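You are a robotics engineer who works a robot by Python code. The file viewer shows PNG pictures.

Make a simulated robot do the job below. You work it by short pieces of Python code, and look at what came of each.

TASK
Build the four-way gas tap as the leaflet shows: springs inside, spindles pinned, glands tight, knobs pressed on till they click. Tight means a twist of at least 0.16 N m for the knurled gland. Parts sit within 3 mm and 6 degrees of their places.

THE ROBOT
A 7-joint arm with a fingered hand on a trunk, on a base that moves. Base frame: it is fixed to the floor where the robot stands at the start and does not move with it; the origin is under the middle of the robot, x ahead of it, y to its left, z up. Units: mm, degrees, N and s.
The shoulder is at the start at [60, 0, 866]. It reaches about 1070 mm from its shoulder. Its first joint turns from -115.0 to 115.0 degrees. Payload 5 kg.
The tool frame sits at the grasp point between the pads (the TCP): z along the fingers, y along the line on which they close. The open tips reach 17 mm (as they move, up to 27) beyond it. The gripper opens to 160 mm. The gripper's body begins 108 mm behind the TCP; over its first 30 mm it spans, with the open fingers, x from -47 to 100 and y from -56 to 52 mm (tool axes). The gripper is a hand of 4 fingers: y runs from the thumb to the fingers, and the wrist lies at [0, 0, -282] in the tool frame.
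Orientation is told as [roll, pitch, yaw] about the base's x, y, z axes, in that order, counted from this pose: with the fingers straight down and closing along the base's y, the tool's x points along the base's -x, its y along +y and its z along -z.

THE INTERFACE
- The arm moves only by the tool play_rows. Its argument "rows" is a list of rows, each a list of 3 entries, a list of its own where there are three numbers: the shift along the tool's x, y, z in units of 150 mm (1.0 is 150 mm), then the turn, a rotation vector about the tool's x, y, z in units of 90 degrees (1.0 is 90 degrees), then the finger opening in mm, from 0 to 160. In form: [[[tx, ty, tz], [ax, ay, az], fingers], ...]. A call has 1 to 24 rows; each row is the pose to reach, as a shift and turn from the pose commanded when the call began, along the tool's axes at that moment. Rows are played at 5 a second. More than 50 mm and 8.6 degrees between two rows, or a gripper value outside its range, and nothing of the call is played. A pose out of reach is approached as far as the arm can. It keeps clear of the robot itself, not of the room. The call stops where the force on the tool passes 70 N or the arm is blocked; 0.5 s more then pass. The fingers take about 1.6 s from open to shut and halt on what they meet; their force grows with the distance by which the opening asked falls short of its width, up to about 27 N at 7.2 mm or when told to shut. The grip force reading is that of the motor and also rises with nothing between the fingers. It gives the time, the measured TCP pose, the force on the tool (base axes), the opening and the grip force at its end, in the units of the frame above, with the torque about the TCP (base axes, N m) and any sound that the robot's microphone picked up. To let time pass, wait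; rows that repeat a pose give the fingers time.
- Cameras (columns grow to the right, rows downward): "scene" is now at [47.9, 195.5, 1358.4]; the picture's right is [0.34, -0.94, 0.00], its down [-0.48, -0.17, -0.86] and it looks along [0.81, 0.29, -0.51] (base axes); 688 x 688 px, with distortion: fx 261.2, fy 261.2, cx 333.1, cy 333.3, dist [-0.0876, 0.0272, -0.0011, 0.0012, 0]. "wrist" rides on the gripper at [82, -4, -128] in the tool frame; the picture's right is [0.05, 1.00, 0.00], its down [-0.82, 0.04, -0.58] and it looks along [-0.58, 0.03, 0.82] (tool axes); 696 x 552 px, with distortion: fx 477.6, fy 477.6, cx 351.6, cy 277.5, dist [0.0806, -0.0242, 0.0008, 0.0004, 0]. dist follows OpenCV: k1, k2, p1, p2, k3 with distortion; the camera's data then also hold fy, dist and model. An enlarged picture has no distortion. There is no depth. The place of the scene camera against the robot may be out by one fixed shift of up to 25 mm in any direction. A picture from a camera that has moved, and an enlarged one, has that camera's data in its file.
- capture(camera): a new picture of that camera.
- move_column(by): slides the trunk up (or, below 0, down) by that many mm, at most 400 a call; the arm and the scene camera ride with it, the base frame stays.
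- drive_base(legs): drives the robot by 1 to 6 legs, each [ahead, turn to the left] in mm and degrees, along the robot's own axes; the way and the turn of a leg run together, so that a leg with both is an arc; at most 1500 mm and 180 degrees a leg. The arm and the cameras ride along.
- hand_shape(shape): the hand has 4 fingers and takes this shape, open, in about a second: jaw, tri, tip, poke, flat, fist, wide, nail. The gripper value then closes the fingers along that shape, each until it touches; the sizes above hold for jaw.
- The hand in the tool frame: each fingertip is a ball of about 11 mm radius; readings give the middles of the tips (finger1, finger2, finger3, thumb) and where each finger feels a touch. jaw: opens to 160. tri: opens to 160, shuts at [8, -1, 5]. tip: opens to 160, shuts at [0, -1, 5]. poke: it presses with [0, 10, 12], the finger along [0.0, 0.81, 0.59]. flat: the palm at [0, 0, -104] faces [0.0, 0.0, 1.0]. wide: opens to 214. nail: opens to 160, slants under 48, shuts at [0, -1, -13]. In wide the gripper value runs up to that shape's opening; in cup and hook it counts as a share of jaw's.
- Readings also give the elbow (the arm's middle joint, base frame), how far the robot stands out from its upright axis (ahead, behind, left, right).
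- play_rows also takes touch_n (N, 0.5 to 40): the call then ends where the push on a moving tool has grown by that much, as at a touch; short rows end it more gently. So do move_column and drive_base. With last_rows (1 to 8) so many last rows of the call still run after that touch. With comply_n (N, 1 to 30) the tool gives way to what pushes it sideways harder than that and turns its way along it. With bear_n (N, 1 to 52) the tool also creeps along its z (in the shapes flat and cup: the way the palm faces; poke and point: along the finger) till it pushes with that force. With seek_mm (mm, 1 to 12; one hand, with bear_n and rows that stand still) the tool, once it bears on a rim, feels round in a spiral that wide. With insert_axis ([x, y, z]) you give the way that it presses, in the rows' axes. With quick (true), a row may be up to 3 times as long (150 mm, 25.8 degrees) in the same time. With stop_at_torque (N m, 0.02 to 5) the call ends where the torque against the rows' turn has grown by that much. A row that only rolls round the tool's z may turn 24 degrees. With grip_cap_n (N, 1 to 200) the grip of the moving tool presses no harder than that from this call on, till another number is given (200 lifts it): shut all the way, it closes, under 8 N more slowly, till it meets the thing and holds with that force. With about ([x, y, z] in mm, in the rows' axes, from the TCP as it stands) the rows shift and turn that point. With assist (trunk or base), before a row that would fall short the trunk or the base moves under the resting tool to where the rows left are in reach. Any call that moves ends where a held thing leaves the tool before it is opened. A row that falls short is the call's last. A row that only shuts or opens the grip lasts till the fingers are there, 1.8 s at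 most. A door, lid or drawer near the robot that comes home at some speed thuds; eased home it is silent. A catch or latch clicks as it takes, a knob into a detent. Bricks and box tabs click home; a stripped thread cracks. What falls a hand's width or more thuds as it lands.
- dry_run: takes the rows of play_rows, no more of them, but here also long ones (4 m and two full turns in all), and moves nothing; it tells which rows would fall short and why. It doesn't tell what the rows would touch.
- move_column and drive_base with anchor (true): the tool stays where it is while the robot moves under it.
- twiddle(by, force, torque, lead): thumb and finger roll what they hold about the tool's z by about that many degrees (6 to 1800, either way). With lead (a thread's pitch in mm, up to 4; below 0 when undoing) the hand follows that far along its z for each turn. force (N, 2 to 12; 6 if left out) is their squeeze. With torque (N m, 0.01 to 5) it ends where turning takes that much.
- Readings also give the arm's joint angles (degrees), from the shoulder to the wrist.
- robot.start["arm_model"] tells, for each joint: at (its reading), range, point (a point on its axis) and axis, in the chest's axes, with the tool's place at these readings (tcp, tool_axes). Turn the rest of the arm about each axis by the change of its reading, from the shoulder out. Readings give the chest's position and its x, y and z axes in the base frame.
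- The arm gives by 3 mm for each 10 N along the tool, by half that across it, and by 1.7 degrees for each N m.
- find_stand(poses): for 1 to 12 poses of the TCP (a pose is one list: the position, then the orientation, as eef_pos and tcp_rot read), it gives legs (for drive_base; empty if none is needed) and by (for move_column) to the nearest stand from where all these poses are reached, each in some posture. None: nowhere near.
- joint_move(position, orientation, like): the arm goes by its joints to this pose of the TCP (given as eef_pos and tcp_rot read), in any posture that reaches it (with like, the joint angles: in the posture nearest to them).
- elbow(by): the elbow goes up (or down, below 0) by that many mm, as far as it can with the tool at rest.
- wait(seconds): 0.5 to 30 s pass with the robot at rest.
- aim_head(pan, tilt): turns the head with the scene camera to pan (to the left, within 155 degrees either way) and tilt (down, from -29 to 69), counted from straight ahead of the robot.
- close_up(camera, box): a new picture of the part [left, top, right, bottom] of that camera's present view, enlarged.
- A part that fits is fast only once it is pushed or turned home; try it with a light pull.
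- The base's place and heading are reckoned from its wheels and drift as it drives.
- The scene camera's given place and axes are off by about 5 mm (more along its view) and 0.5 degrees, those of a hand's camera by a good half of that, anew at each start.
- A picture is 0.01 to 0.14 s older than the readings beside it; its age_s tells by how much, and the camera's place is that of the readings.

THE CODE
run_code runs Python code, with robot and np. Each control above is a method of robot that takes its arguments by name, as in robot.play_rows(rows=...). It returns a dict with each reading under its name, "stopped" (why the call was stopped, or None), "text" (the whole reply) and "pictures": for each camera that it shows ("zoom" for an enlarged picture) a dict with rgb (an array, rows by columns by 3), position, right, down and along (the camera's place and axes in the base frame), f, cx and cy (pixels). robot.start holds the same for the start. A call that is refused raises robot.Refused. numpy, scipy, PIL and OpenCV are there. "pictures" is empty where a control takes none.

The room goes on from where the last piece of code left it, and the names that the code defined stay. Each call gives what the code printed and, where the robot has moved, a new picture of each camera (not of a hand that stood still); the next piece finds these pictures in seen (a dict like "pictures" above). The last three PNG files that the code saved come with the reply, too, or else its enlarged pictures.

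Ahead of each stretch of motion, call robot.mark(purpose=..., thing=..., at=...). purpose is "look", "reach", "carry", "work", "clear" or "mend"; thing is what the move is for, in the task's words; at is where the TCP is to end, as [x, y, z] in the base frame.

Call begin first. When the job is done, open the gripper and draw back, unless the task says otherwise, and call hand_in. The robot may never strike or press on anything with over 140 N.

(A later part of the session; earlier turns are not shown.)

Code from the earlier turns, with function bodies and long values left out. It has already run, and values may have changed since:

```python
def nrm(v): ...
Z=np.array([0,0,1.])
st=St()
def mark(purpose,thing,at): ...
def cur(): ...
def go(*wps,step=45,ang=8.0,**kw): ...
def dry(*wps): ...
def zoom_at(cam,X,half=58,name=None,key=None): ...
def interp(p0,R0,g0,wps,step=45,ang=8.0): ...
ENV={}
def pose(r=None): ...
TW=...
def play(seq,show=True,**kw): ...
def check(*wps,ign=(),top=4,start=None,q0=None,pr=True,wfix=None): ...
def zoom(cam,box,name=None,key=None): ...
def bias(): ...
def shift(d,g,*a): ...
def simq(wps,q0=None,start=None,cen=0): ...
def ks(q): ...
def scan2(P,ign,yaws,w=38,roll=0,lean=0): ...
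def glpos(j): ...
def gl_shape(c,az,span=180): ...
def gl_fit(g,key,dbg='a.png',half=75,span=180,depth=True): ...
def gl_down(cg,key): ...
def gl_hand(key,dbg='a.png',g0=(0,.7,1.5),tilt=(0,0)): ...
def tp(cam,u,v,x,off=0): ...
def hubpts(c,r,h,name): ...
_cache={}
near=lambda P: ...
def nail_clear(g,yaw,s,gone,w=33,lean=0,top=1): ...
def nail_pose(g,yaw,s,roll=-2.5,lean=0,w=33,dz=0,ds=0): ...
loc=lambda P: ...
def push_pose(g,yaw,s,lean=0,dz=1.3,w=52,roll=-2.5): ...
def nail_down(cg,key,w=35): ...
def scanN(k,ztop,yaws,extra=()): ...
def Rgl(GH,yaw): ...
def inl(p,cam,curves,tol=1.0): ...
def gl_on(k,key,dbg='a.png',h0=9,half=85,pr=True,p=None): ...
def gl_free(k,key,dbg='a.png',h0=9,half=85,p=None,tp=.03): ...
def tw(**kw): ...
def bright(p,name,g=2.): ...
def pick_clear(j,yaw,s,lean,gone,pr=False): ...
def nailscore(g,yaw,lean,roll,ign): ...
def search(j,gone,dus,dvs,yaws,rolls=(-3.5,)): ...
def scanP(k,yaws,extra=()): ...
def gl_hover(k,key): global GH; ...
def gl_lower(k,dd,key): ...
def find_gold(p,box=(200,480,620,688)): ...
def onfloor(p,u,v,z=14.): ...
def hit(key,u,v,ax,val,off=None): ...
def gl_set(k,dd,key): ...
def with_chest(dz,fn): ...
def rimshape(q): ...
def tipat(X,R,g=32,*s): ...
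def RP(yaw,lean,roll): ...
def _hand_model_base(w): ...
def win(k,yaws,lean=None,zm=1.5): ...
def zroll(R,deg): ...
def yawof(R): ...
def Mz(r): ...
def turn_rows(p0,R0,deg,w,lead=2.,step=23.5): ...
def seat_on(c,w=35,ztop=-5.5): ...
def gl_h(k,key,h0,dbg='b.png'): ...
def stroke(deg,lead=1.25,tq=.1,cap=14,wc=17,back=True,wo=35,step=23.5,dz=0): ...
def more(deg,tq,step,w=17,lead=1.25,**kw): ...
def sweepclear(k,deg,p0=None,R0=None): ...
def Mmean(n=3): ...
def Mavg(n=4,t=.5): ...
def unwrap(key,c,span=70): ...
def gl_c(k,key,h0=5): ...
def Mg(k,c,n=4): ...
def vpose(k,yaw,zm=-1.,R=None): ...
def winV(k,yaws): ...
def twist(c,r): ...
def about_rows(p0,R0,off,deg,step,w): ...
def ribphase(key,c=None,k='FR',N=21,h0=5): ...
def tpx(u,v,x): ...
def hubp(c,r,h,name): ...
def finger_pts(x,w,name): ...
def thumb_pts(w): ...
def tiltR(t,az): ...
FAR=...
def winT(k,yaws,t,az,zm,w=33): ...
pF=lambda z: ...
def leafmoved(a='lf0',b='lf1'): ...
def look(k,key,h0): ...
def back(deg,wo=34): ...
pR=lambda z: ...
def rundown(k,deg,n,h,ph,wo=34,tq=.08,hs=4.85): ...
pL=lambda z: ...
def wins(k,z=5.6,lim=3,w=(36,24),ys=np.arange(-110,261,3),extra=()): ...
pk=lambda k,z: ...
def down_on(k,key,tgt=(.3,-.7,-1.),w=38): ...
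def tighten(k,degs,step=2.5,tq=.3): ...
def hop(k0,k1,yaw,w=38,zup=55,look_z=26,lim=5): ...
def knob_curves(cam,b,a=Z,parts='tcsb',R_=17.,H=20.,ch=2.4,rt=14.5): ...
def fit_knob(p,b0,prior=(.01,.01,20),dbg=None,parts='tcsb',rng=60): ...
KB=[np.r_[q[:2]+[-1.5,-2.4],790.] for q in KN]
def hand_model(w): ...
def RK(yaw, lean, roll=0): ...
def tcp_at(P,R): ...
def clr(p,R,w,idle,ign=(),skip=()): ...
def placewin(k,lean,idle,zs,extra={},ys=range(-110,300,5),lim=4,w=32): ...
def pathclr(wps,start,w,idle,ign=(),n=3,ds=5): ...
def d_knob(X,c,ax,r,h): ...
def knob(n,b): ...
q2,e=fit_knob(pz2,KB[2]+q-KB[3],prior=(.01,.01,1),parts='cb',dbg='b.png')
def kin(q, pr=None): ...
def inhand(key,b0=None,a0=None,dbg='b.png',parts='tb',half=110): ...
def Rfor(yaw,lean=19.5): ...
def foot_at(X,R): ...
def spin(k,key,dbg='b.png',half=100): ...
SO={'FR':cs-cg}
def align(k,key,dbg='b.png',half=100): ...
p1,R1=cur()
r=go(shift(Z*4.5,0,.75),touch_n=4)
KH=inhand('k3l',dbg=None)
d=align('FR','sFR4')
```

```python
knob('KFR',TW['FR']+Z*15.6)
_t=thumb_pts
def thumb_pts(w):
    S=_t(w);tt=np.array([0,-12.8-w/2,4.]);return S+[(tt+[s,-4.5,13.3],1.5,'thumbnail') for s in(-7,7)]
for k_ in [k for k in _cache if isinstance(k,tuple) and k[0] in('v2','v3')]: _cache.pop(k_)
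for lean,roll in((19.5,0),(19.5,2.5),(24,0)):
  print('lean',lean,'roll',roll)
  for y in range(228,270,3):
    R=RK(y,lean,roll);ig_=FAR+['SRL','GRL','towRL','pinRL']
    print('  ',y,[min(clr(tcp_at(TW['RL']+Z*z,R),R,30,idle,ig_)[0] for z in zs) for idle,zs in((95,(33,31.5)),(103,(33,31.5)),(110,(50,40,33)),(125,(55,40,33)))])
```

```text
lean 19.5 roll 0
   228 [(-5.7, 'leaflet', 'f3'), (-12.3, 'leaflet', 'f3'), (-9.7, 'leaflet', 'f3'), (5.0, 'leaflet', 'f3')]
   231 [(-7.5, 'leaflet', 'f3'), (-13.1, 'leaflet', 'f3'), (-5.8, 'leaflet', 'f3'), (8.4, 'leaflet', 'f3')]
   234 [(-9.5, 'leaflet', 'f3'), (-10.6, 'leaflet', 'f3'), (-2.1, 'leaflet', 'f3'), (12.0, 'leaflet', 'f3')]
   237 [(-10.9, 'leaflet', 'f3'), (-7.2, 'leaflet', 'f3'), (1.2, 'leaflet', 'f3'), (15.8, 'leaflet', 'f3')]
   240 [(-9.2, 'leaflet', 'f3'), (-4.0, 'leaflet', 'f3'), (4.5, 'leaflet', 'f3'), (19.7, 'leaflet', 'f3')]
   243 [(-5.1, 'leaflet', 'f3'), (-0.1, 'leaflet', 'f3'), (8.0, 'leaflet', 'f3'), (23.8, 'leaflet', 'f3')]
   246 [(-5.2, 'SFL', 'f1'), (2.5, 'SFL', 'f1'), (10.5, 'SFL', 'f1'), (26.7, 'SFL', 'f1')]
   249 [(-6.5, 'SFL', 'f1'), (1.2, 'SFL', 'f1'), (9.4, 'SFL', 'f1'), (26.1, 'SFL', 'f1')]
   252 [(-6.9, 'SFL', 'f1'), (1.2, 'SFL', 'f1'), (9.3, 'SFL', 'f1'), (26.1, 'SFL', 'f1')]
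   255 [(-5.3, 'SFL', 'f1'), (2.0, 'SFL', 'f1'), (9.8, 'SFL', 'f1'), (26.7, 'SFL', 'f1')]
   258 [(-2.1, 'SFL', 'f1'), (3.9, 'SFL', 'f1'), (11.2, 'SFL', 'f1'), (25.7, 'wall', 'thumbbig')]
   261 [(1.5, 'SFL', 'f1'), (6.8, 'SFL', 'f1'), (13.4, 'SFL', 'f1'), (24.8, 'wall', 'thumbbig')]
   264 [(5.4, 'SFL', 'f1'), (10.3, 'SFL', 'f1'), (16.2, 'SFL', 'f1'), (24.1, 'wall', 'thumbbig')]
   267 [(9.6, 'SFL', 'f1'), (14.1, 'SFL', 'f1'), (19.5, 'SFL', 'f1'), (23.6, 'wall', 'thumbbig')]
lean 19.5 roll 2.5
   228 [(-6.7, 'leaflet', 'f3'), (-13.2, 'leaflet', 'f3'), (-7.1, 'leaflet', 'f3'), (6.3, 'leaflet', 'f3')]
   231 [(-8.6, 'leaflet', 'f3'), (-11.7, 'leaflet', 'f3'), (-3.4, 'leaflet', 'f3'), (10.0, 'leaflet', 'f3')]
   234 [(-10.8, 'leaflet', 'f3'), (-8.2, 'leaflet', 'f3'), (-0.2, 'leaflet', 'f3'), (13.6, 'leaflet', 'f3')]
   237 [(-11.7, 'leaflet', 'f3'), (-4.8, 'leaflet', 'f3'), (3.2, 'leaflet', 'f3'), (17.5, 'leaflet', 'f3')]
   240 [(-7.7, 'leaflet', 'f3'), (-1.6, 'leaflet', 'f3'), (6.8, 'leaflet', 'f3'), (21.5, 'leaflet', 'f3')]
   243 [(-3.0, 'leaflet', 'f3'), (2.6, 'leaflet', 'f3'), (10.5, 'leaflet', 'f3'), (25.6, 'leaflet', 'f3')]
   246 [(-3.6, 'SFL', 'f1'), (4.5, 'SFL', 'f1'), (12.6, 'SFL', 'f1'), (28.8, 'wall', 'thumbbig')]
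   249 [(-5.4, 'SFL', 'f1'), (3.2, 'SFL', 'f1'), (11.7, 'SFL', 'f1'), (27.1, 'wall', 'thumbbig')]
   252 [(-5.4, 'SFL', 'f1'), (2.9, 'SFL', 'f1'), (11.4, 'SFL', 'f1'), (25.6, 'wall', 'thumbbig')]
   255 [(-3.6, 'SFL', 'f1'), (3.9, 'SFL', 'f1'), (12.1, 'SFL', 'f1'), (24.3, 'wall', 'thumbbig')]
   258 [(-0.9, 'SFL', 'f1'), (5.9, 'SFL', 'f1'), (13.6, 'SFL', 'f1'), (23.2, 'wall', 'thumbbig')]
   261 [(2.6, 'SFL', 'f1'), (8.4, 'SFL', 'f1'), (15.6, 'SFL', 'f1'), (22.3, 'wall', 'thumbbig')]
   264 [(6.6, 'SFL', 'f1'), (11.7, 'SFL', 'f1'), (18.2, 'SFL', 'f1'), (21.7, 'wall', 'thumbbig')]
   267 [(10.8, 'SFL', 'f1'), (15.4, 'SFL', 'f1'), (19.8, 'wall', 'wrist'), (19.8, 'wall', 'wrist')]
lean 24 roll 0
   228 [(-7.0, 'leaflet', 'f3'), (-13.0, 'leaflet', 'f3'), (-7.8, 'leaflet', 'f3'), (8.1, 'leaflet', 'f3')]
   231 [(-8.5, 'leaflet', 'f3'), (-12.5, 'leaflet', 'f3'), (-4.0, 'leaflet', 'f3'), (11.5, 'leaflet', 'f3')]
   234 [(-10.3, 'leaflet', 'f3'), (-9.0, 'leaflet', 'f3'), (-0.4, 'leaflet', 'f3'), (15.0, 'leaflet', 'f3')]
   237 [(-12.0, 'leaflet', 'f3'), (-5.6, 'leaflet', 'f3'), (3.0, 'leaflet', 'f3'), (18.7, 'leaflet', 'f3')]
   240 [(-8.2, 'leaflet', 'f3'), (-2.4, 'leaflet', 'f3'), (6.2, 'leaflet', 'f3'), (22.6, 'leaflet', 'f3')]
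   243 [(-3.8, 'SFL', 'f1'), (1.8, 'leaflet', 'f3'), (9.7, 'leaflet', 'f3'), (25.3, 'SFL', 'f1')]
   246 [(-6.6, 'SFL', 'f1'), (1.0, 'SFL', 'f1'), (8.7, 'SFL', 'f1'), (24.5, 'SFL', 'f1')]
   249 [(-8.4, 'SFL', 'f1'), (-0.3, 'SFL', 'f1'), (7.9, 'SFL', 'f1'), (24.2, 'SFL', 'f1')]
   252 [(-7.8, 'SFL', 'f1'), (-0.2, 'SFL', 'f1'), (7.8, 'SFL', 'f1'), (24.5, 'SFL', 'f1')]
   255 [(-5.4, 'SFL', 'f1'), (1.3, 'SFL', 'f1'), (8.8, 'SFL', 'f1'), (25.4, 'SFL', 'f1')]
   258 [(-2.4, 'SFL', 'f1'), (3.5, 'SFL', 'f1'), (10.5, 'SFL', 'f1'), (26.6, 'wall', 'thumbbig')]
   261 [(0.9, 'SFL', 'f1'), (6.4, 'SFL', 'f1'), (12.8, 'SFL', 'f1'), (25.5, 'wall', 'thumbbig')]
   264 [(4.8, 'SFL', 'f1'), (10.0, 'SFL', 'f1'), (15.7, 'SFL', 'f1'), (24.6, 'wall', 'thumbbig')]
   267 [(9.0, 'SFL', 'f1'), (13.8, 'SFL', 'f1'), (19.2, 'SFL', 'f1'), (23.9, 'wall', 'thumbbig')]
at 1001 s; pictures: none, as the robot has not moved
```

```python
KB[2]=np.r_[(KB[2][:2]+q2[:2]-[.3,1.5])/2,790];knob('knob2',KB[2])
def scanpick(i,yaws,leans,h=17):
    res=[]
    for yaw in yaws:
        for lean in leans:
            R=RK(yaw,lean);p=tcp_at(KB[i]+Z*h,R)
            a=clr(p,R,40,125,[f'knob{i}'])[0];b=clr(p,R,30,110,[f'knob{i}'])[0];res.append((min(a[0],b[0]),yaw,lean,a,b))
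    res.sort(reverse=True);[print('  ',a) for a in res[:5]]
scanpick(2,range(192,207,2),(18,19.5,21,22.5))
Rg=RK(200,20);pg=tcp_at(KB[2]+Z*17,Rg);pa=tcp_at(KB[2]+[-12,-3,17+36],Rg)
p1,R1=cur();print(p1,bias())
wp=[(p1-R1[:,2]*14,R1,41,14),(p1-R1[:,2]*42+Z*6,R1,41,30),(np.array([1035,255,950]),RK(216,20),40),(np.array([1100,130,900]),RK(202,20),40),(pa,Rg,40,25)]
print(pathclr(wp,(p1,R1),41,125,[],5));print(pathclr([(pg,Rg,40)],(pa,Rg),40,125,[],5));print(simq(wp)[0][-1].round())
```

```text
(6.6, 202, 19.5, (6.9, 'knob1', 'f2'), (6.6, 'board', 'f1nail'))
   (5.8, 202, 21, (7.0, 'knob1', 'f2'), (5.8, 'board', 'f1nail'))
   (5.8, 200, 19.5, (5.8, 'knob1', 'f2'), (6.6, 'board', 'f1nail'))
   (5.2, 200, 21, (5.2, 'crB0', 'f1nail'), (5.8, 'board', 'f1nail'))
   (5.0, 202, 22.5, (6.6, 'crB0', 'f1nail'), (5.0, 'board', 'f1nail'))
[987.2  365.52 922.41] [1.16 1.38 0.21]
[(3.3, 'KFR', 'f2tip'), (15.5, 'SFR', 'f2tip'), (19.6, 'GFR', 'f2nail'), (21.0, 'wall', 'box'), (24.8, 'knob2', 'thumbtip')]
[(2.8, 'knob2', 'f2tip'), (5.7, 'crB0', 'f1nail'), (5.9, 'knob1', 'f2'), (9.0, 'wall', 'box'), (17.6, 'board', 'f1')]
[  32.   56.   26.   65.  -22.   58. -151.]
at 1001 s; pictures: none, as the robot has not moved
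```

```python
Rg=RK(201,19.5);pg=tcp_at(KB[2]+Z*17,Rg);pa=tcp_at(KB[2]+[-11,-4,17+36],Rg)
wp=wp[:4]+[(pa,Rg,40,25)]
mark('clear','front-right knob',wp[1][0])
r=play([(p1,R1,41)],grip_cap_n=25,show=False);print(r['force'],r.get('heard'))
mark('reach','knob',pg)
r=go(*wp);print(r.get('heard'))
pz=zoom_at('wrist',KB[2]+Z*10,110,None,'k2b');q,e=fit_knob(pz,KB[2],prior=(.01,.01,.01),dbg='b.png');print(q,e,KB[2],kin(q))
zoom_at('scene',TW['FR']+[44,44,0],35,'a.png','tap1');
```

```text
[0.0, -0.1, 0.8] None
t=1005.7 pinch=[1128.2   108.9   841.63] z=[ 0.31  0.14 -0.94] x=[-0.88 -0.34 -0.34] err=[ 0.38  2.1  -1.36] F=[ 0.   -0.32  1.3 ] w=40.8 gf=0.1
None
[1137.67  113.15  789.43] 0.49489744436286853 [1138.63  111.25  790.  ] [-10.37  -0.06 -52.21]
at 1006 s; pictures: scene, wrist, b.png, a.png
```

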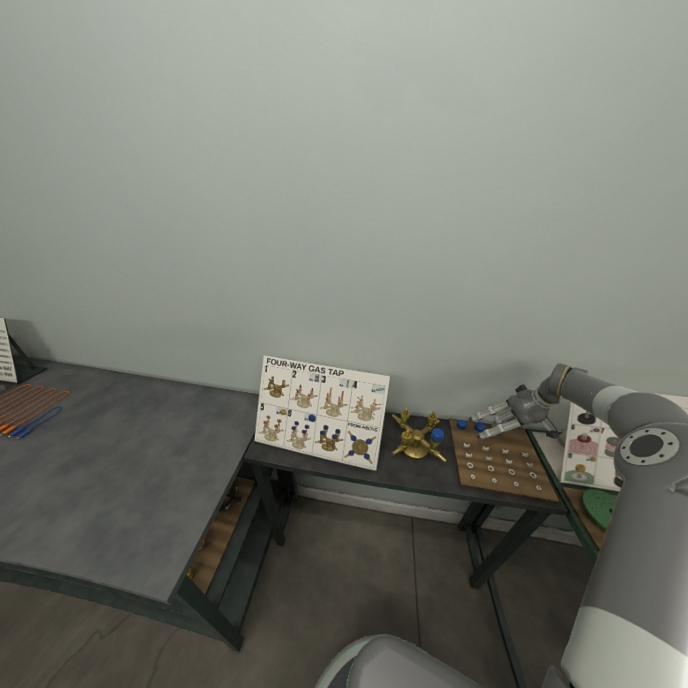

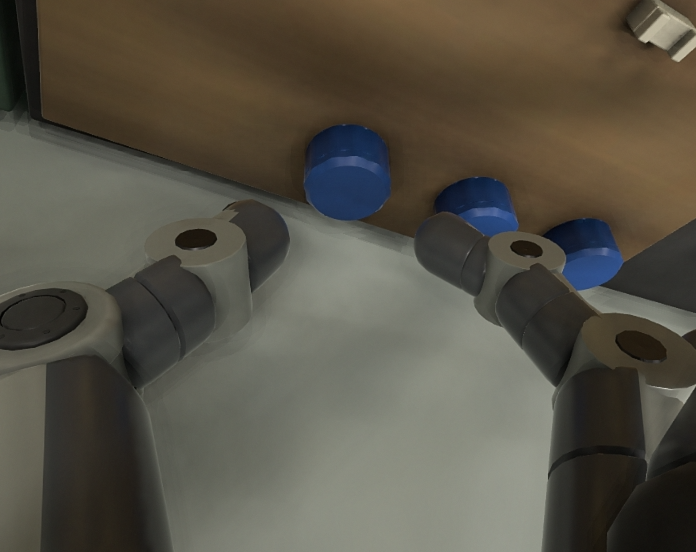

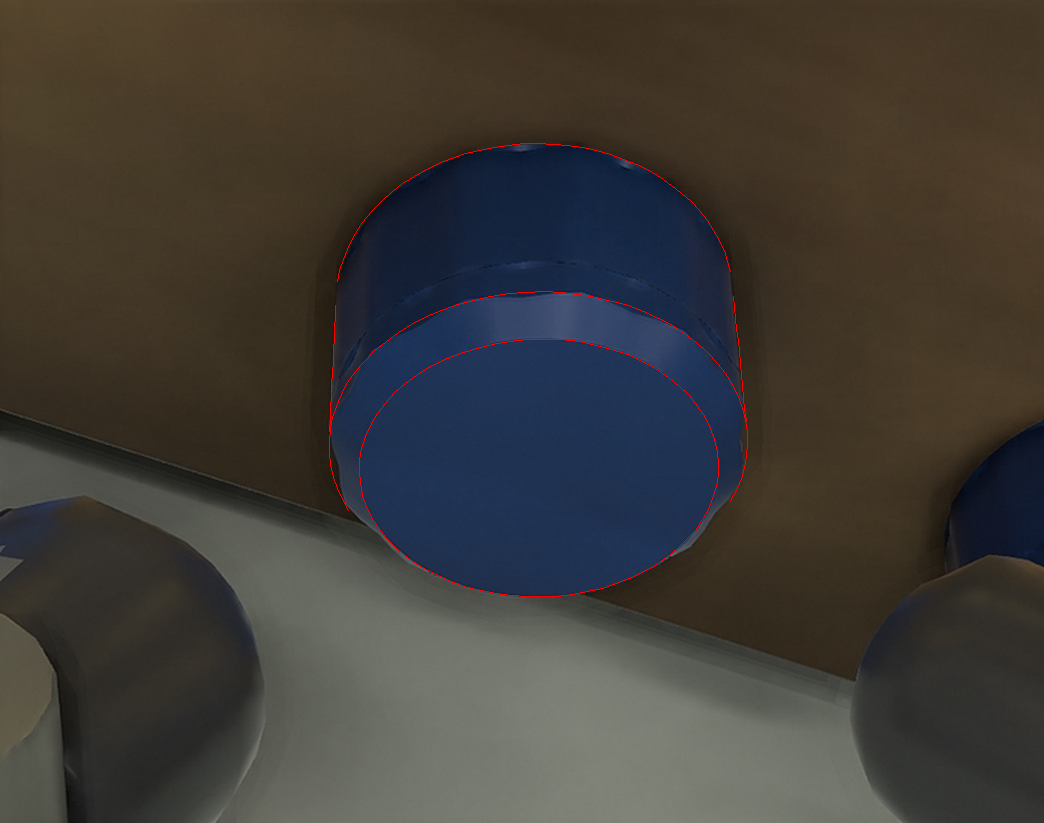

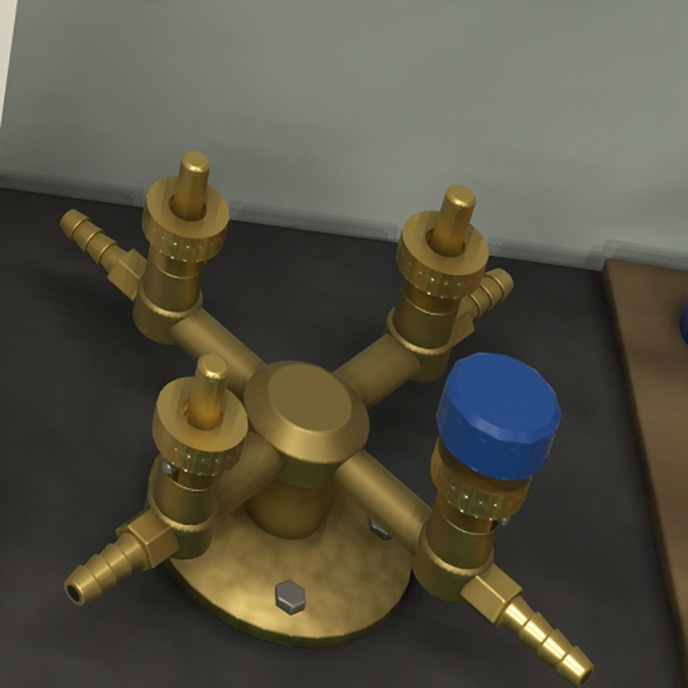

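```python
def pick_down(i,q,Rg,h=16.8,via=None):
    b=bias();x=nrm(Rg[:,0]*[1,1,0]);q_=q+x*.5
    wp=via or [(tcp_at(q_+x*5+Z*(h+19),Rg)-b,Rg,40,12),(tcp_at(q_+x*1.5+Z*(h+6),Rg)-b,Rg,40,8)]
    r=go(*wp,(tcp_at(q_+Z*h,Rg)-b,Rg,40,3),touch_n=2.2)
    pz=zoom_at('wrist',q+Z*10,110,None,f'k{i}c');q3,e=fit_knob(pz,q,prior=(.01,.01,.01),parts='tb',dbg='b.png');print(q3,round(e,2),kin(q3),r.get('touch'));return r,q3
def pick_close(i,q3,cap=3.3):
    global KH
    p1,R1=cur();up=.6 if st.r['force'][2]>1.5 else 0;p1=p1+Z*up
    r=play(([(p1,R1,40)] if up else [])+[(p1,R1,0),(p1,R1,0)],grip_cap_n=cap,show=False);print(r['grip_width'],r['finger_force'],r['force'],r['fingertips'],r.get('touch'),r['stopped'])
    KH=inhand(f'k{i}e',q3,Z);print(kin(pose()[0]+pose()[1]@KH[0]));return r
r,q3=pick_down(2,q,Rg);k_=kin(q3)
if abs(k_[0])<1.5 and abs(k_[1])<1.8 and k_[2]>-17.7: r=pick_close(2,q3)
```

```text
t=1007.8 pinch=[1137.34  112.73  807.3 ] z=[ 0.31  0.14 -0.94] x=[-0.88 -0.34 -0.34] err=[ 0.32  2.3  -0.28] F=[ 0.76 -0.56  0.7 ] w=40.8 gf=0.0
[1137.68  113.07  789.71] 0.41 [ -0.44  -0.3  -17.61] None
31.3 3.3 [-0.2, 0.3, 0.1] [[30.0, 112.8, -5.3], [-0.4, 25.3, 6.8], [-30.0, 115.5, -7.1], [-0.2, -29.7, 4.6]] [None, [-0.6, 16.2, 5.9], None, [0.2, -17.7, 3.7]] None
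knob foot [1137.98  112.91  789.89] axis [-0.4  0.3] | in tool [ 5.22 -1.25 21.64] [-0.33  0.04 -0.94] moved [ 0.2 -0.1  0.2 -0.2  0.4] res 0.25
[ -0.63  -0.51 -17.26]
at 1009 s; pictures: scene, wrist, b.png
```

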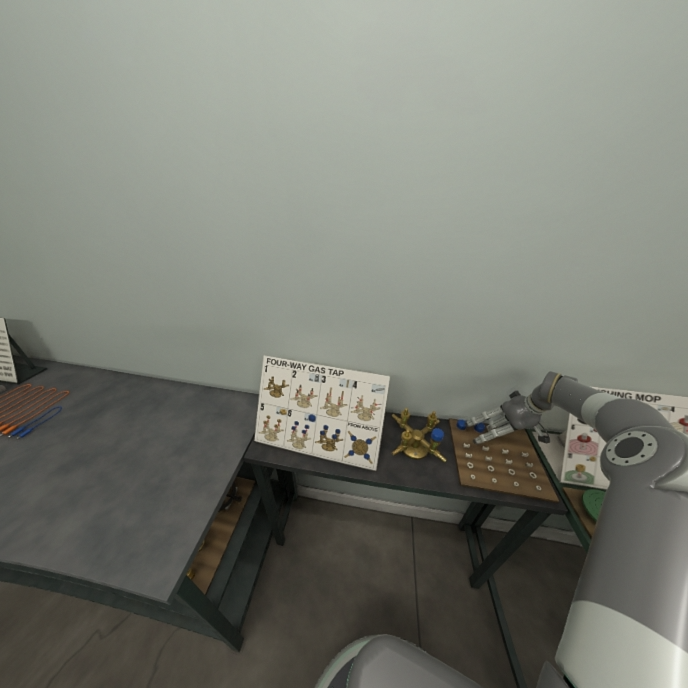

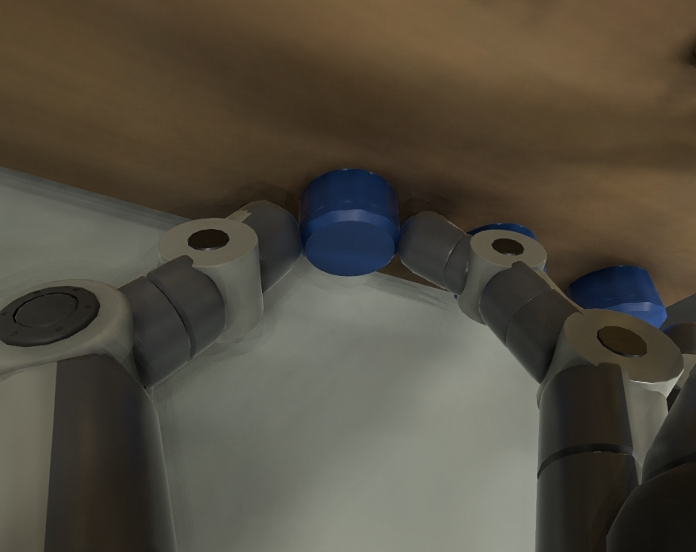

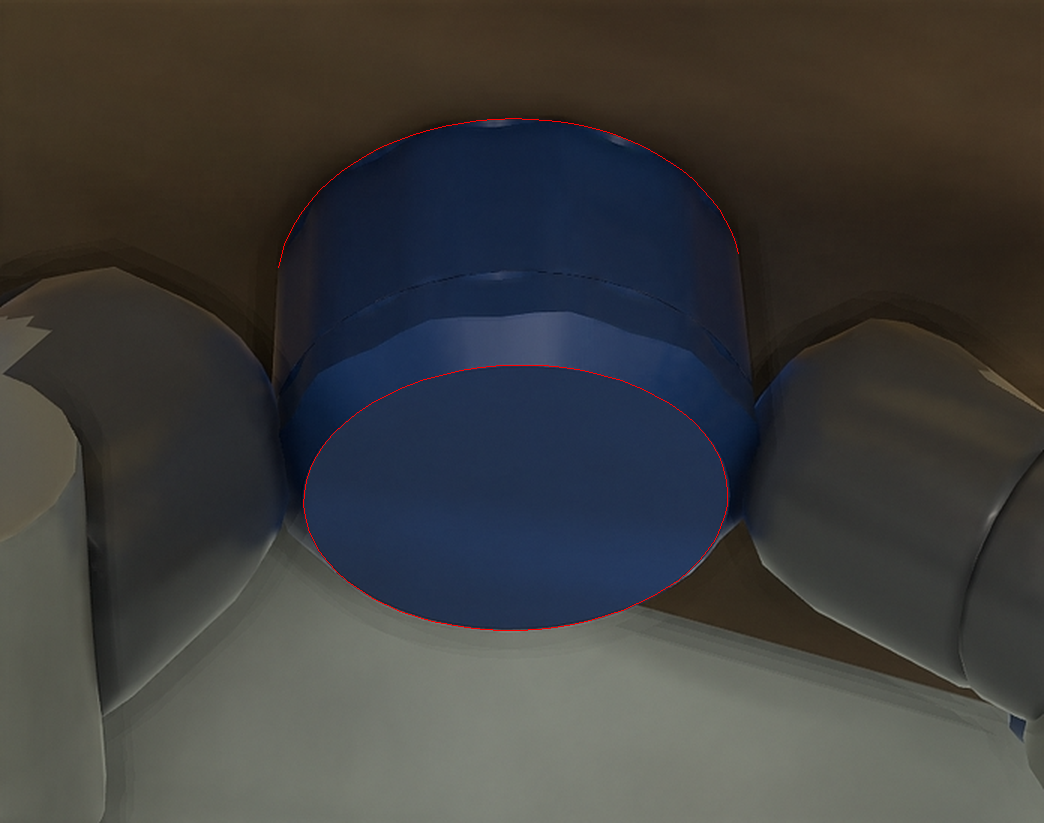

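```python
def lift(i,wps=None):
    global KH
    ENV.pop(f'knob{i}',None);p1,R1=cur();x=nrm(R1[:,0]*[1,1,0])
    wp=wps or [(p1+x*1.5+Z*8,R1,0,5),(p1+x*14+Z*42,R1,0,15)]
    print(pathclr(wp,(p1,R1),31,108,[],3))
    r=go(*wp);print(r['fingertips']);KH=inhand(f'k{i}g');return r
mark('carry','knob',tcp_at(TW['RL']+Z*33,RK(249,19.5)))
r=lift(2)
Rq=Rfor(249);p1,R1=cur();b=np.array([.3,1.5,0])
wp=[(np.array([1105,165,915]),RK(208,19.5),0,35),(np.array([1080,280,985]),RK(228,19.5),0,35),(np.array([1072,390,990]),RK(244,19.5),0,35),(foot_at(TW['RL']+[0,-12,29.5+38],Rq)-b,Rq,0,25),(foot_at(TW['RL']+Z*(29.5+27),Rq)-b,Rq,0,12)]
print(pathclr(wp,(p1,R1),31,107,[],4));Q=simq(wp)[0];print(Q[::4].round(),Q[-1].round());check(*wp);dry(*wp,(foot_at(TW['RL']+Z*10,Rq),Rq,0));
```

```text
[(5.9, 'board', 'f1nail'), (7.2, 'crB1', 'f1'), (8.8, 'knob0', 'f3nail')]
t=1010.6 pinch=[1123.    107.49  849.94] z=[ 0.31  0.14 -0.94] x=[-0.88 -0.34 -0.34] err=[-0.96  2.07  0.35] F=[-0.32 -0.   -1.2 ] w=31.5 gf=3.2
   | touch: [-, [-0.9, 16.2, 6.3], -, [-0.2, -18.8, 4.2]]
[[31.2, 108.7, -2.8], [-0.4, 25.3, 6.8], [-29.8, 109.3, -2.4], [-0.2, -29.7, 4.6]]
knob foot [1123.61  107.77  832.64] axis [-0.5  0.3] | in tool [ 5.22 -1.24 21.7 ] [-0.33  0.04 -0.94] moved [-0.   0.  -0.1 -0.   0.1] res 0.3
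[(22.6, 'wall', 'box'), (33.3, 'leaflet', 'f3'), (34.9, 'crB1', 'f1'), (35.9, 'SRL', 'f2nail')]
[[  33.   56.   27.   65.  -23.   59. -152.]
 [  33.   47.   30.   72.  -23.   62. -155.]
 [  32.   42.   35.   77.  -24.   68. -164.]
 [  29.   39.   39.   79.  -26.   72. -170.]
 [  26.   42.   45.   79.  -31.   74. -172.]] [  22.   44.   45.   79.  -32.   72. -170.]
clear [(24.2, 'wall', 'box', 0), (29.9, 'SRL', 'f2nail', 52), (49.2, 'knob1', 'f2nail', 0), (49.3, 'KFR', 'f1nail', 21)] of 52 | arm (74.1, 'wall') q [  22.   44.   45.   79.  -32.   73. -171.] margin 0 ikerr 0.0
every row is in reach
fingertips at the last pose, as now bent (base frame): [[774.0, 738.0, 915.0], [860.0, 765.0, 913.0], [778.0, 794.0, 935.0], [913.0, 762.0, 913.0]]
at 1011 s; pictures: scene, wrist, b.png
```

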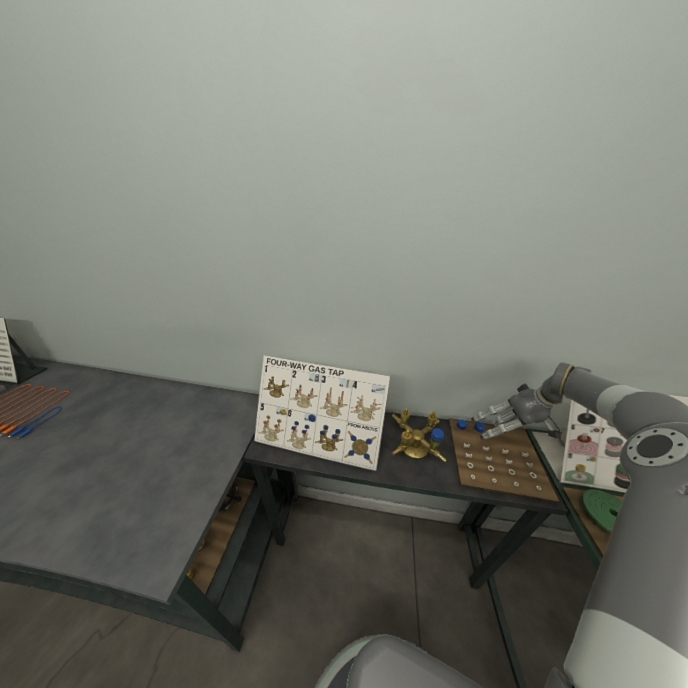

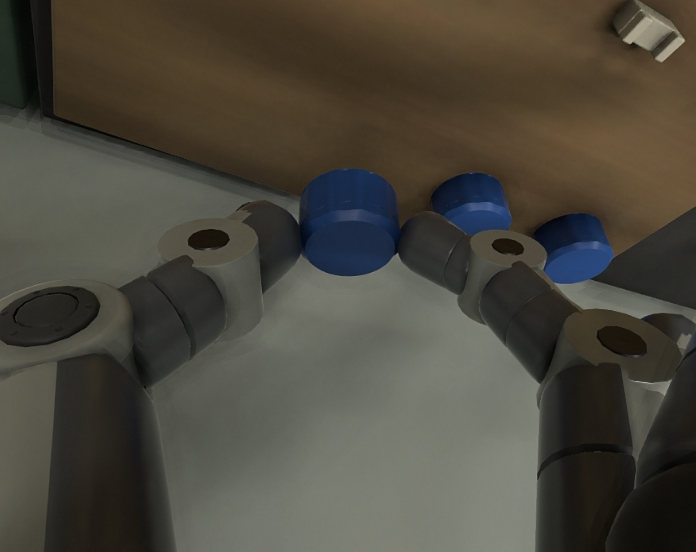

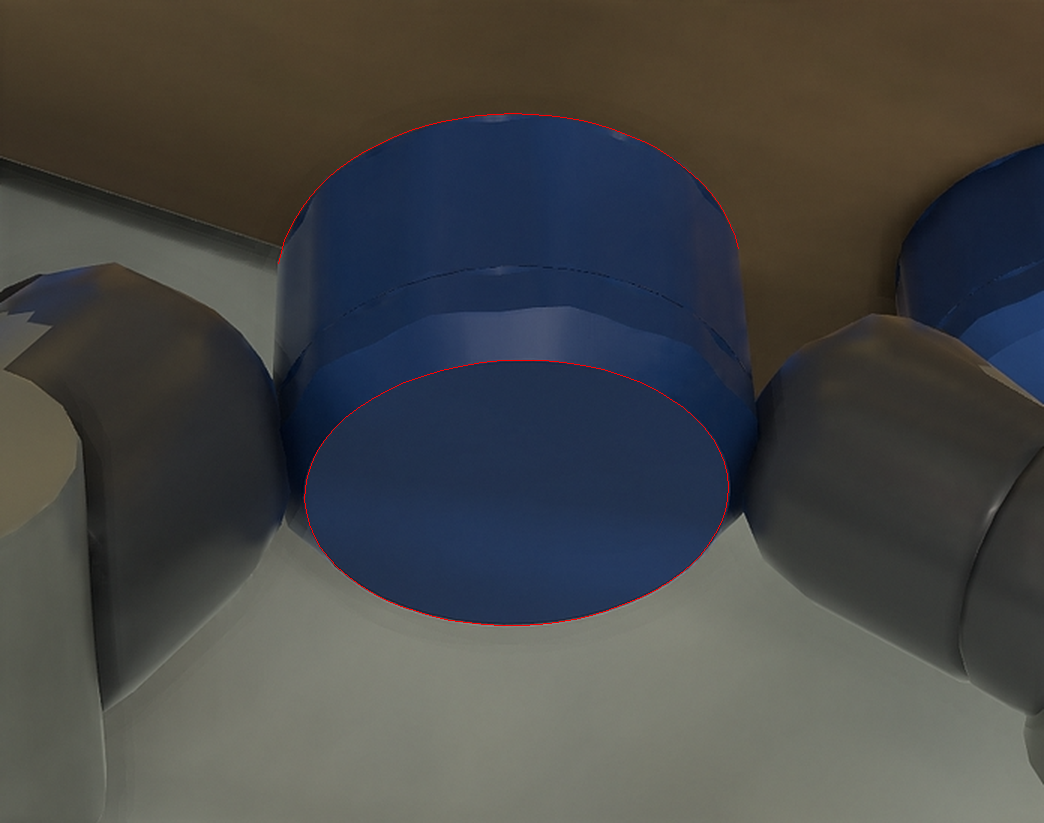

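```python
Rq=Rfor(247.5)
wp=[(np.array([1105,165,910]),RK(208,19.5),0,35),(np.array([1082,280,975]),RK(226,19.5),0,35),(np.array([1074,390,980]),RK(242,19.5),0,35),(foot_at(TW['RL']+[0,-12,29.5+34],Rq)-b,Rq,0,25),(foot_at(TW['RL']+Z*(29.5+26),Rq)-b,Rq,0,12)]
m=pathclr(wp,(p1,R1),31,95,[],4);print(m)
assert m[0][0]>10
zoom('scene',[250,345,400,480],None,'lf0')
r=go(*wp,grip_cap_n=6);print(r['fingertips'],r['joint angles'])
KH=inhand('k2h',dbg=None);cg,cs,f=spin('RL','sRL0')
```

```text
[(19.1, 'leaflet', 'f3'), (22.6, 'wall', 'box'), (27.2, 'crB1', 'f1nail'), (27.3, 'SFL', 'f1')]
t=1014.1 pinch=[1076.03  452.03  958.48] z=[ 0.11  0.32 -0.94] x=[-0.36 -0.87 -0.34] err=[ 0.39 -0.21  1.07] F=[-0.03  0.22 -0.2 ] w=30.3 gf=5.8
   | touch: [-, [-1.1, 15.8, 6.6], -, [-0.2, -18.0, 4.1]]
[[29.3, 95.5, 3.3], [-0.4, 25.3, 6.8], [-30.2, 95.5, 3.9], [0.0, -28.4, 3.9]] [21.1, 42.9, 43.5, 79.6, -29.9, 70.6, -169.5]
knob foot [1075.85  453.09  941.15] axis [ 0.8 -0.8] | in tool [ 5.04 -0.85 21.81] [-0.33  0.02 -0.94] moved [-0.   0.2 -0.  -0.  -1. ] res 0.29
gland-TW [ 0.28 -0.78  4.81] 0.23 spindle top-gland [-0.56  0.35 24.6 ] 0.26 | spindle top - knob foot [ -0.14   0.79 -27.15]
at 1014 s; pictures: scene, wrist, b.png
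```

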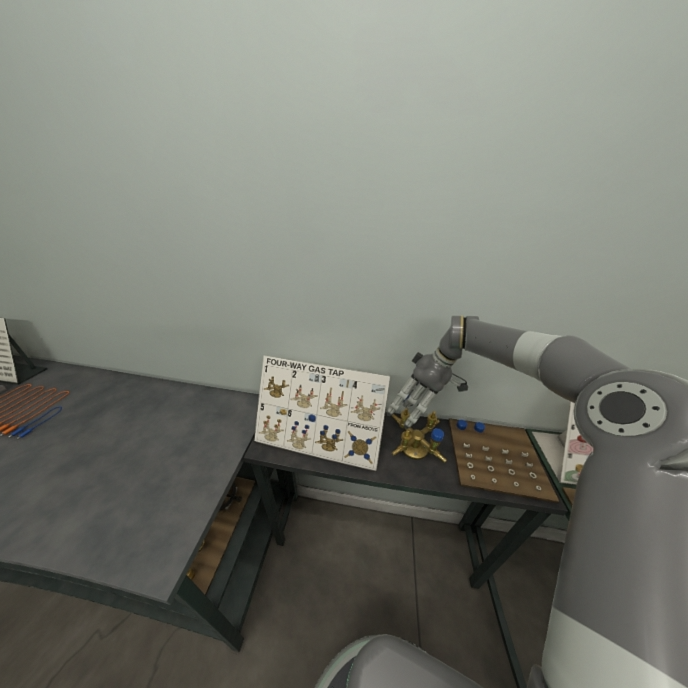

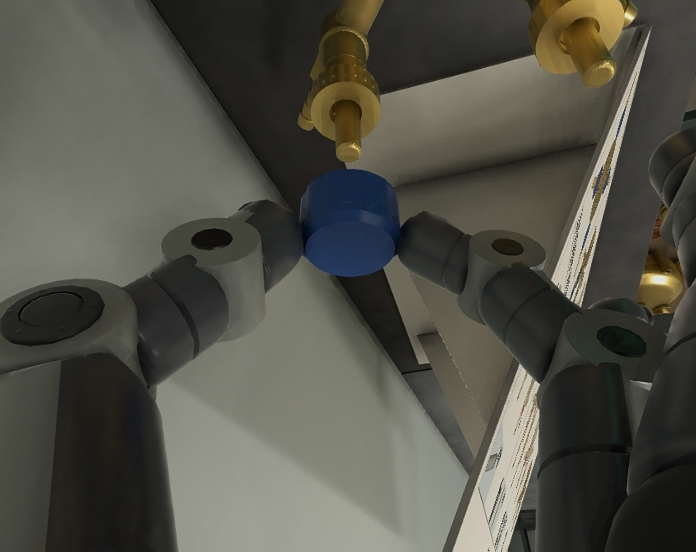

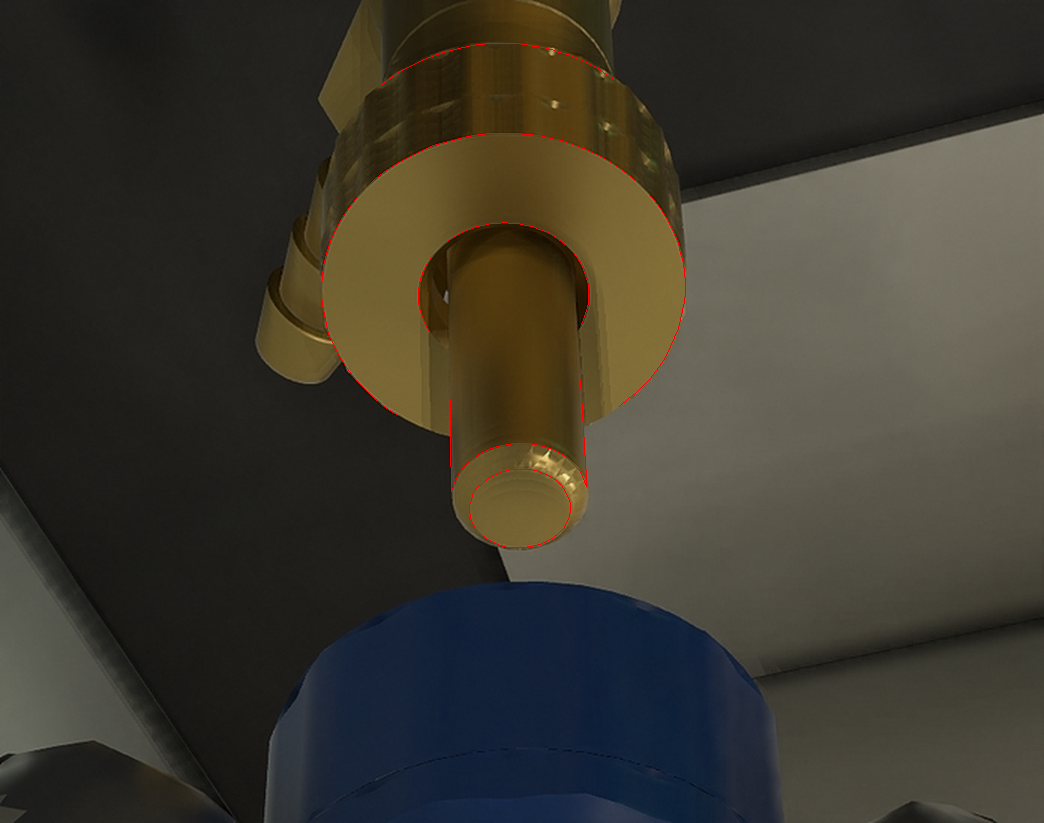

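```python
SO['RL']=cs-cg;d=cs-f
r=go(shift(d+Z*14,0,7),shift(d+Z*4,0,5),grip_cap_n=3.2);print(r['fingertips'])
KH=inhand('k2i',dbg=None);d=align('RL','sRL1')
p,R=pose();print(clr(p-Z*18,R,31,round(r['fingertips'][0][1]),FAR+['SRL','GRL'])[:3])
```

```text
t=1015.4 pinch=[1075.99  454.98  934.09] z=[ 0.11  0.32 -0.94] x=[-0.36 -0.87 -0.34] err=[ 0.49  1.95 -0.18] F=[-0.65 -1.05 -0.1 ] w=30.2 gf=3.2
   | touch: [-, [-1.3, 16.1, 6.5], -, [-0.4, -16.7, 4.7]]
[[30.1, 106.3, -2.5], [-0.4, 25.3, 6.8], [-29.4, 107.4, -1.0], [0.0, -28.4, 3.9]]
knob foot [1075.86  456.14  916.5 ] axis [ 0.2 -0.7] | in tool [ 5.03 -0.9  22.1 ] [-0.33  0.03 -0.94] moved [-0.1  0.2 -0.3 -0.   0.6] res 0.25
gland-TW [0.64 0.98 4.24] 0.23 | spindle top - knob foot [ 0.21 -0.51 -3.06] | foot over gland 27.66
[(5.8, 'SFL', 'f1'), (10.0, 'leaflet', 'f3'), (17.5, 'GFL', 'f1')]
at 1015 s; pictures: scene, wrist, b.png
```

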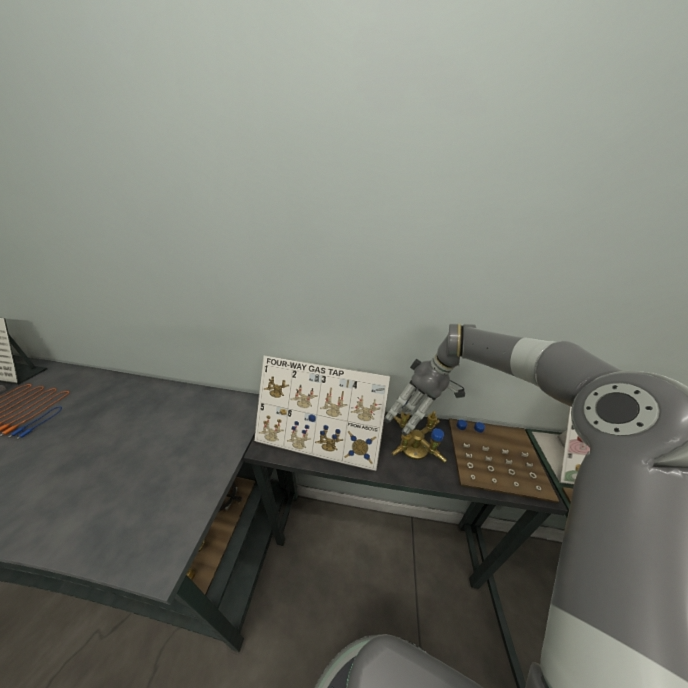

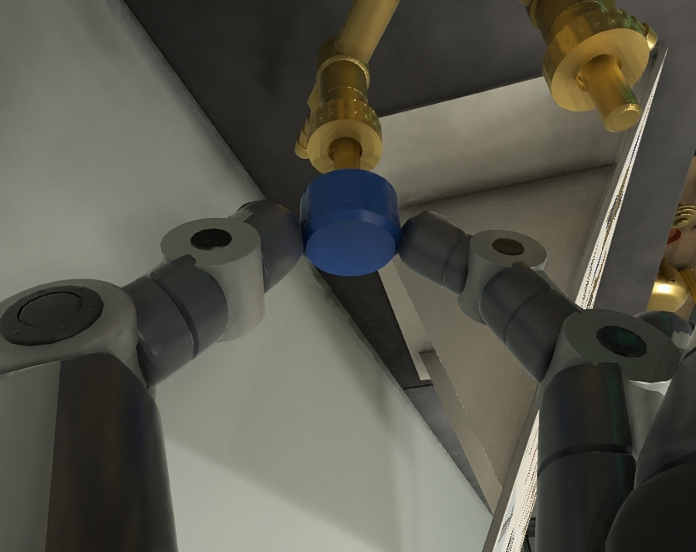

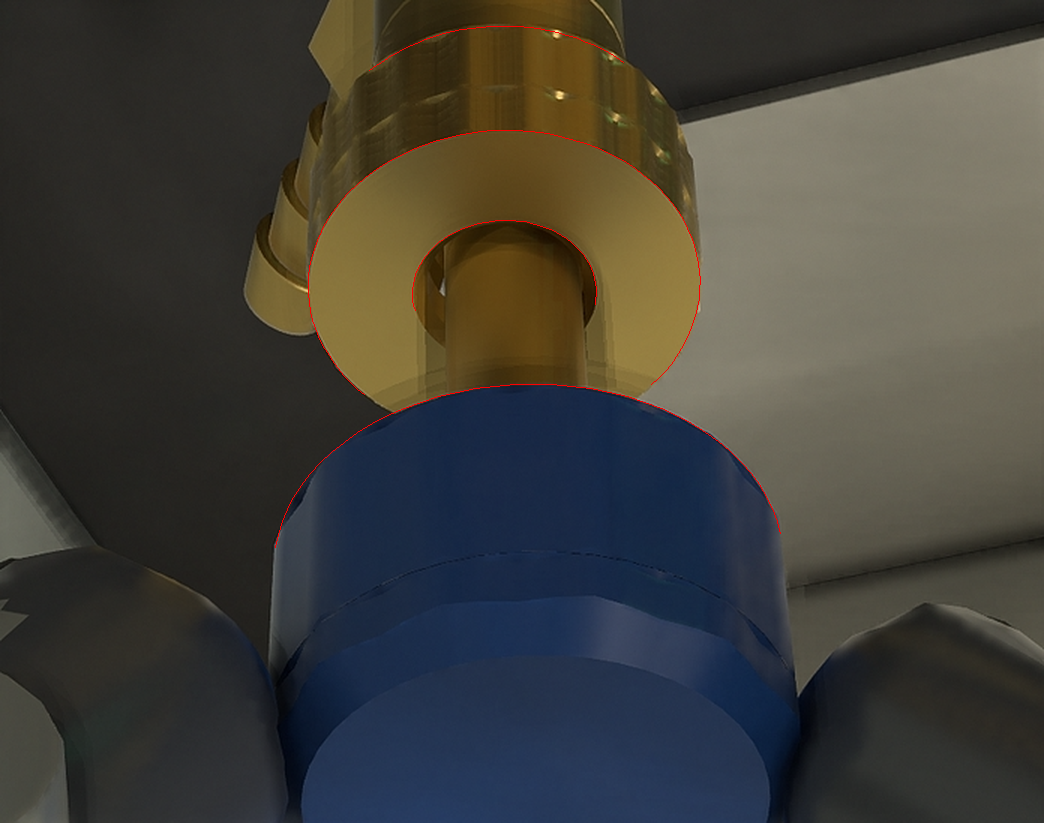

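```python
r=go(shift(d+Z*1.5,0,1.6),shift(d-Z*13.5,0,1.9),touch_n=2.2);print(r.get('heard'))
KH=inhand('k2j',dbg=None);d=align('RL','sRL2')
```

```text
t=1017.7 pinch=[1075.31  453.92  920.14] z=[ 0.11  0.32 -0.94] x=[-0.36 -0.87 -0.34] err=[-0.4   1.4   2.43] F=[-0.25 -0.45 -0.8 ] w=30.6 gf=3.0
   | touch: [-, [-0.1, 16.4, 5.7], -, [0.0, -16.8, 5.3]]
None
knob foot [1074.99  455.01  902.76] axis [ 0.4 -0.6] | in tool [ 5.07 -0.7  21.87] [-0.33  0.03 -0.94] moved [-0.1 -0.   0.2  0.1 -0.2] res 0.28
gland-TW [-1.78 -2.31  9.05] 0.46 | spindle top - knob foot [-1.33 -2.67 15.49] | foot over gland 9.11
at 1018 s; pictures: scene, wrist, b.png
```

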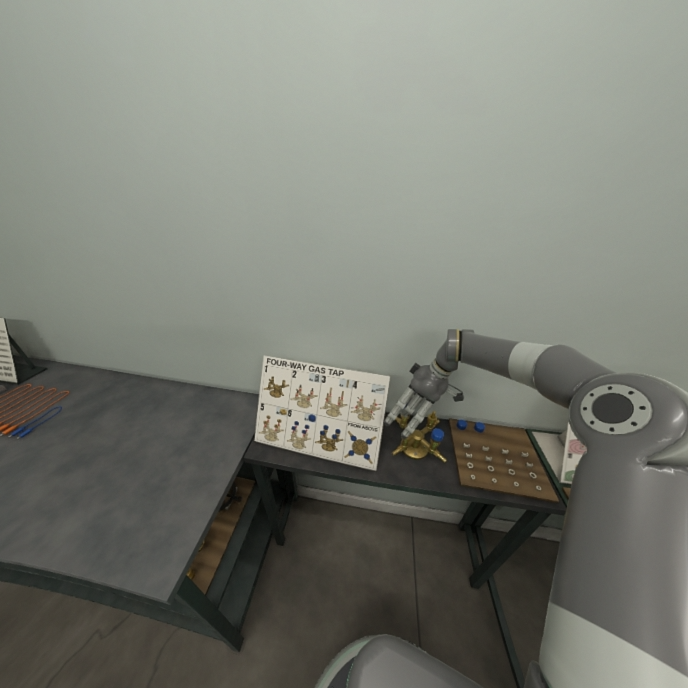

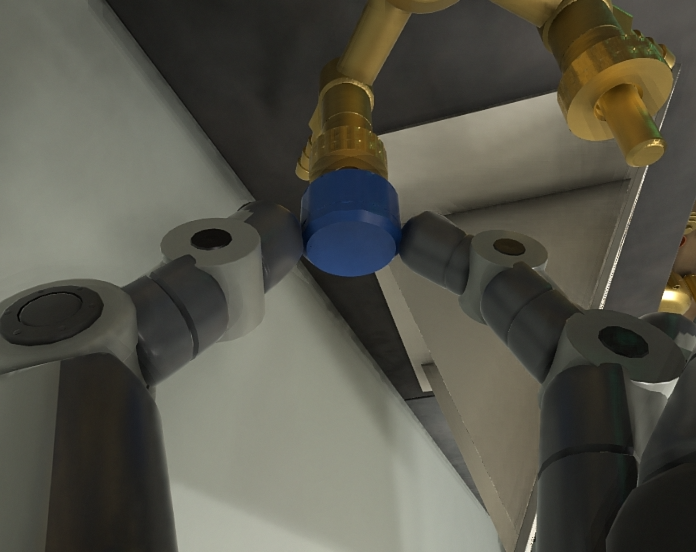

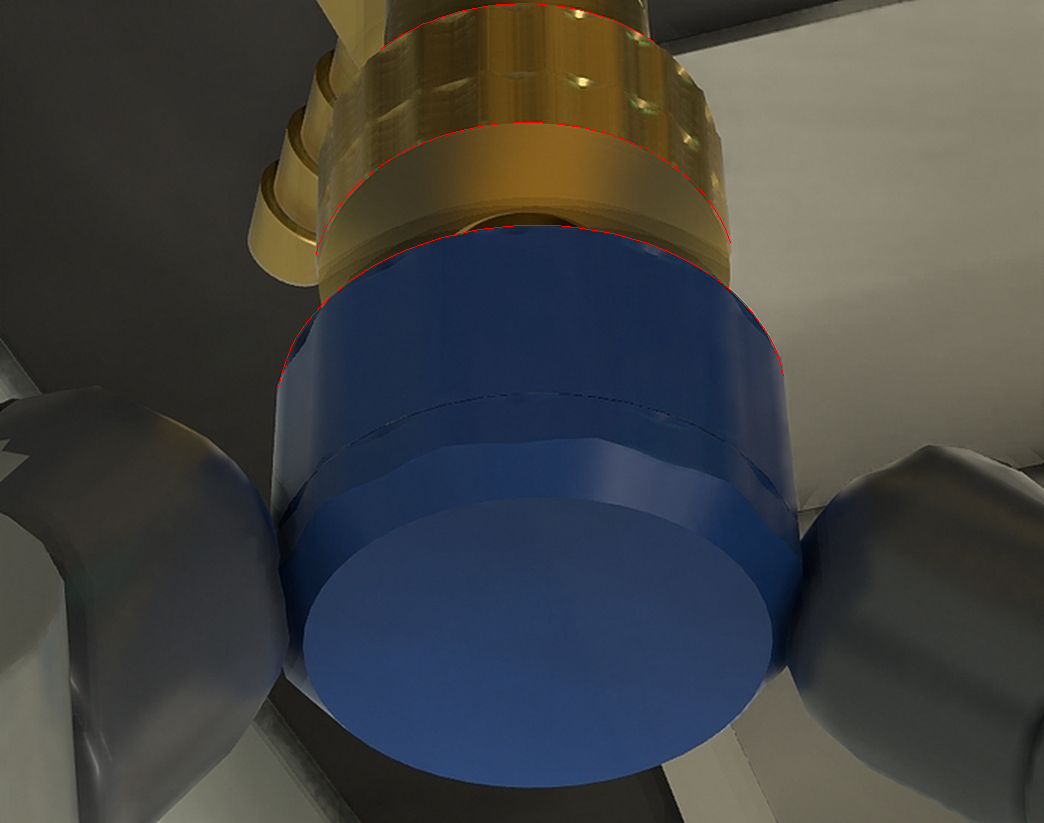

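```python
p,R=pose();foot=p+R@KH[0];p1,R1=cur();b=bias();x=nrm(R1[:,0]*[1,1,0]);y=np.cross(-Z,x)
top=np.r_[foot[:2],TW['RL'][2]+15.6+20+1.];knob('KRL',top-Z*20)
ft=np.array([0,12.6,6.])
pp=top+x*3+y*1+Z*(14.3+5)-R1@ft-b*[1,1,0]
up=np.r_[p1[:2],pp[2]]+x*3
print(up-p1,pp-p1,pathclr([(up,R1,41)],(p1,R1),41,125,FAR,3),pathclr([(pp,R1,4),(pp-Z*10,R1,4)],(up,R1),4,125,FAR+['KRL','SRL'],3),pathclr([(pp,R1,41)],(up,R1),41,125,FAR,3))
mark('work','rear-left knob: press it on till it clicks',pp-Z*6)
r=play([(p1,R1,41)],grip_cap_n=25,show=False)
r=play(interp(p1,R1,41,[(up,R1,41,13)])+[(up,R1,4)]+interp(up,R1,4,[(pp,R1,4,12)]));print(r['fingertips'])
pz=zoom_at('wrist',top-Z*8,110,None,'k2k');qk,e=fit_knob(pz,top-Z*20,prior=(.01,.01,.01),parts='cb',dbg='b.png');p,R=pose()
tipc=p+R@np.array(r['fingertips'][1]);print(qk-TW['RL'],e,'finger centre - knob top',[(tipc-qk-Z*20)@a for a in(x,y,Z)])
```

```text
[-1.16 -2.77 23.02] [ 9.87 -6.46 23.02] [(2.3, 'KRL', 'f2tip'), (15.8, 'SRL', 'f2tip'), (20.5, 'GRL', 'f2nail')] [(26.6, 'GRL', 'f2nail'), (28.2, 'wall', 'thumbbig'), (29.4, 'SFL', 'f1')] [(5.7, 'KRL', 'f2nail'), (17.9, 'wall', 'thumbbig'), (18.0, 'SRL', 'f2nail')]
t=1021.9 pinch=[1085.07  448.23  943.12] z=[ 0.11  0.32 -0.94] x=[-0.36 -0.87 -0.34] err=[-0.51  2.17  2.39] F=[-0.67  0.22 -0.3 ] w=4.4 gf=0.0
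[[30.0, 123.8, -13.8], [0.1, 10.9, 5.6], [-30.1, 117.3, -7.4], [-0.2, -14.7, 4.2]]
[-0.81  2.66 16.35] 0.37617076506381725 finger centre - knob top [np.float64(4.3825313475769585), np.float64(-0.8831656426003716), np.float64(22.24389439847198)]
at 1022 s; pictures: scene, wrist, b.png
```

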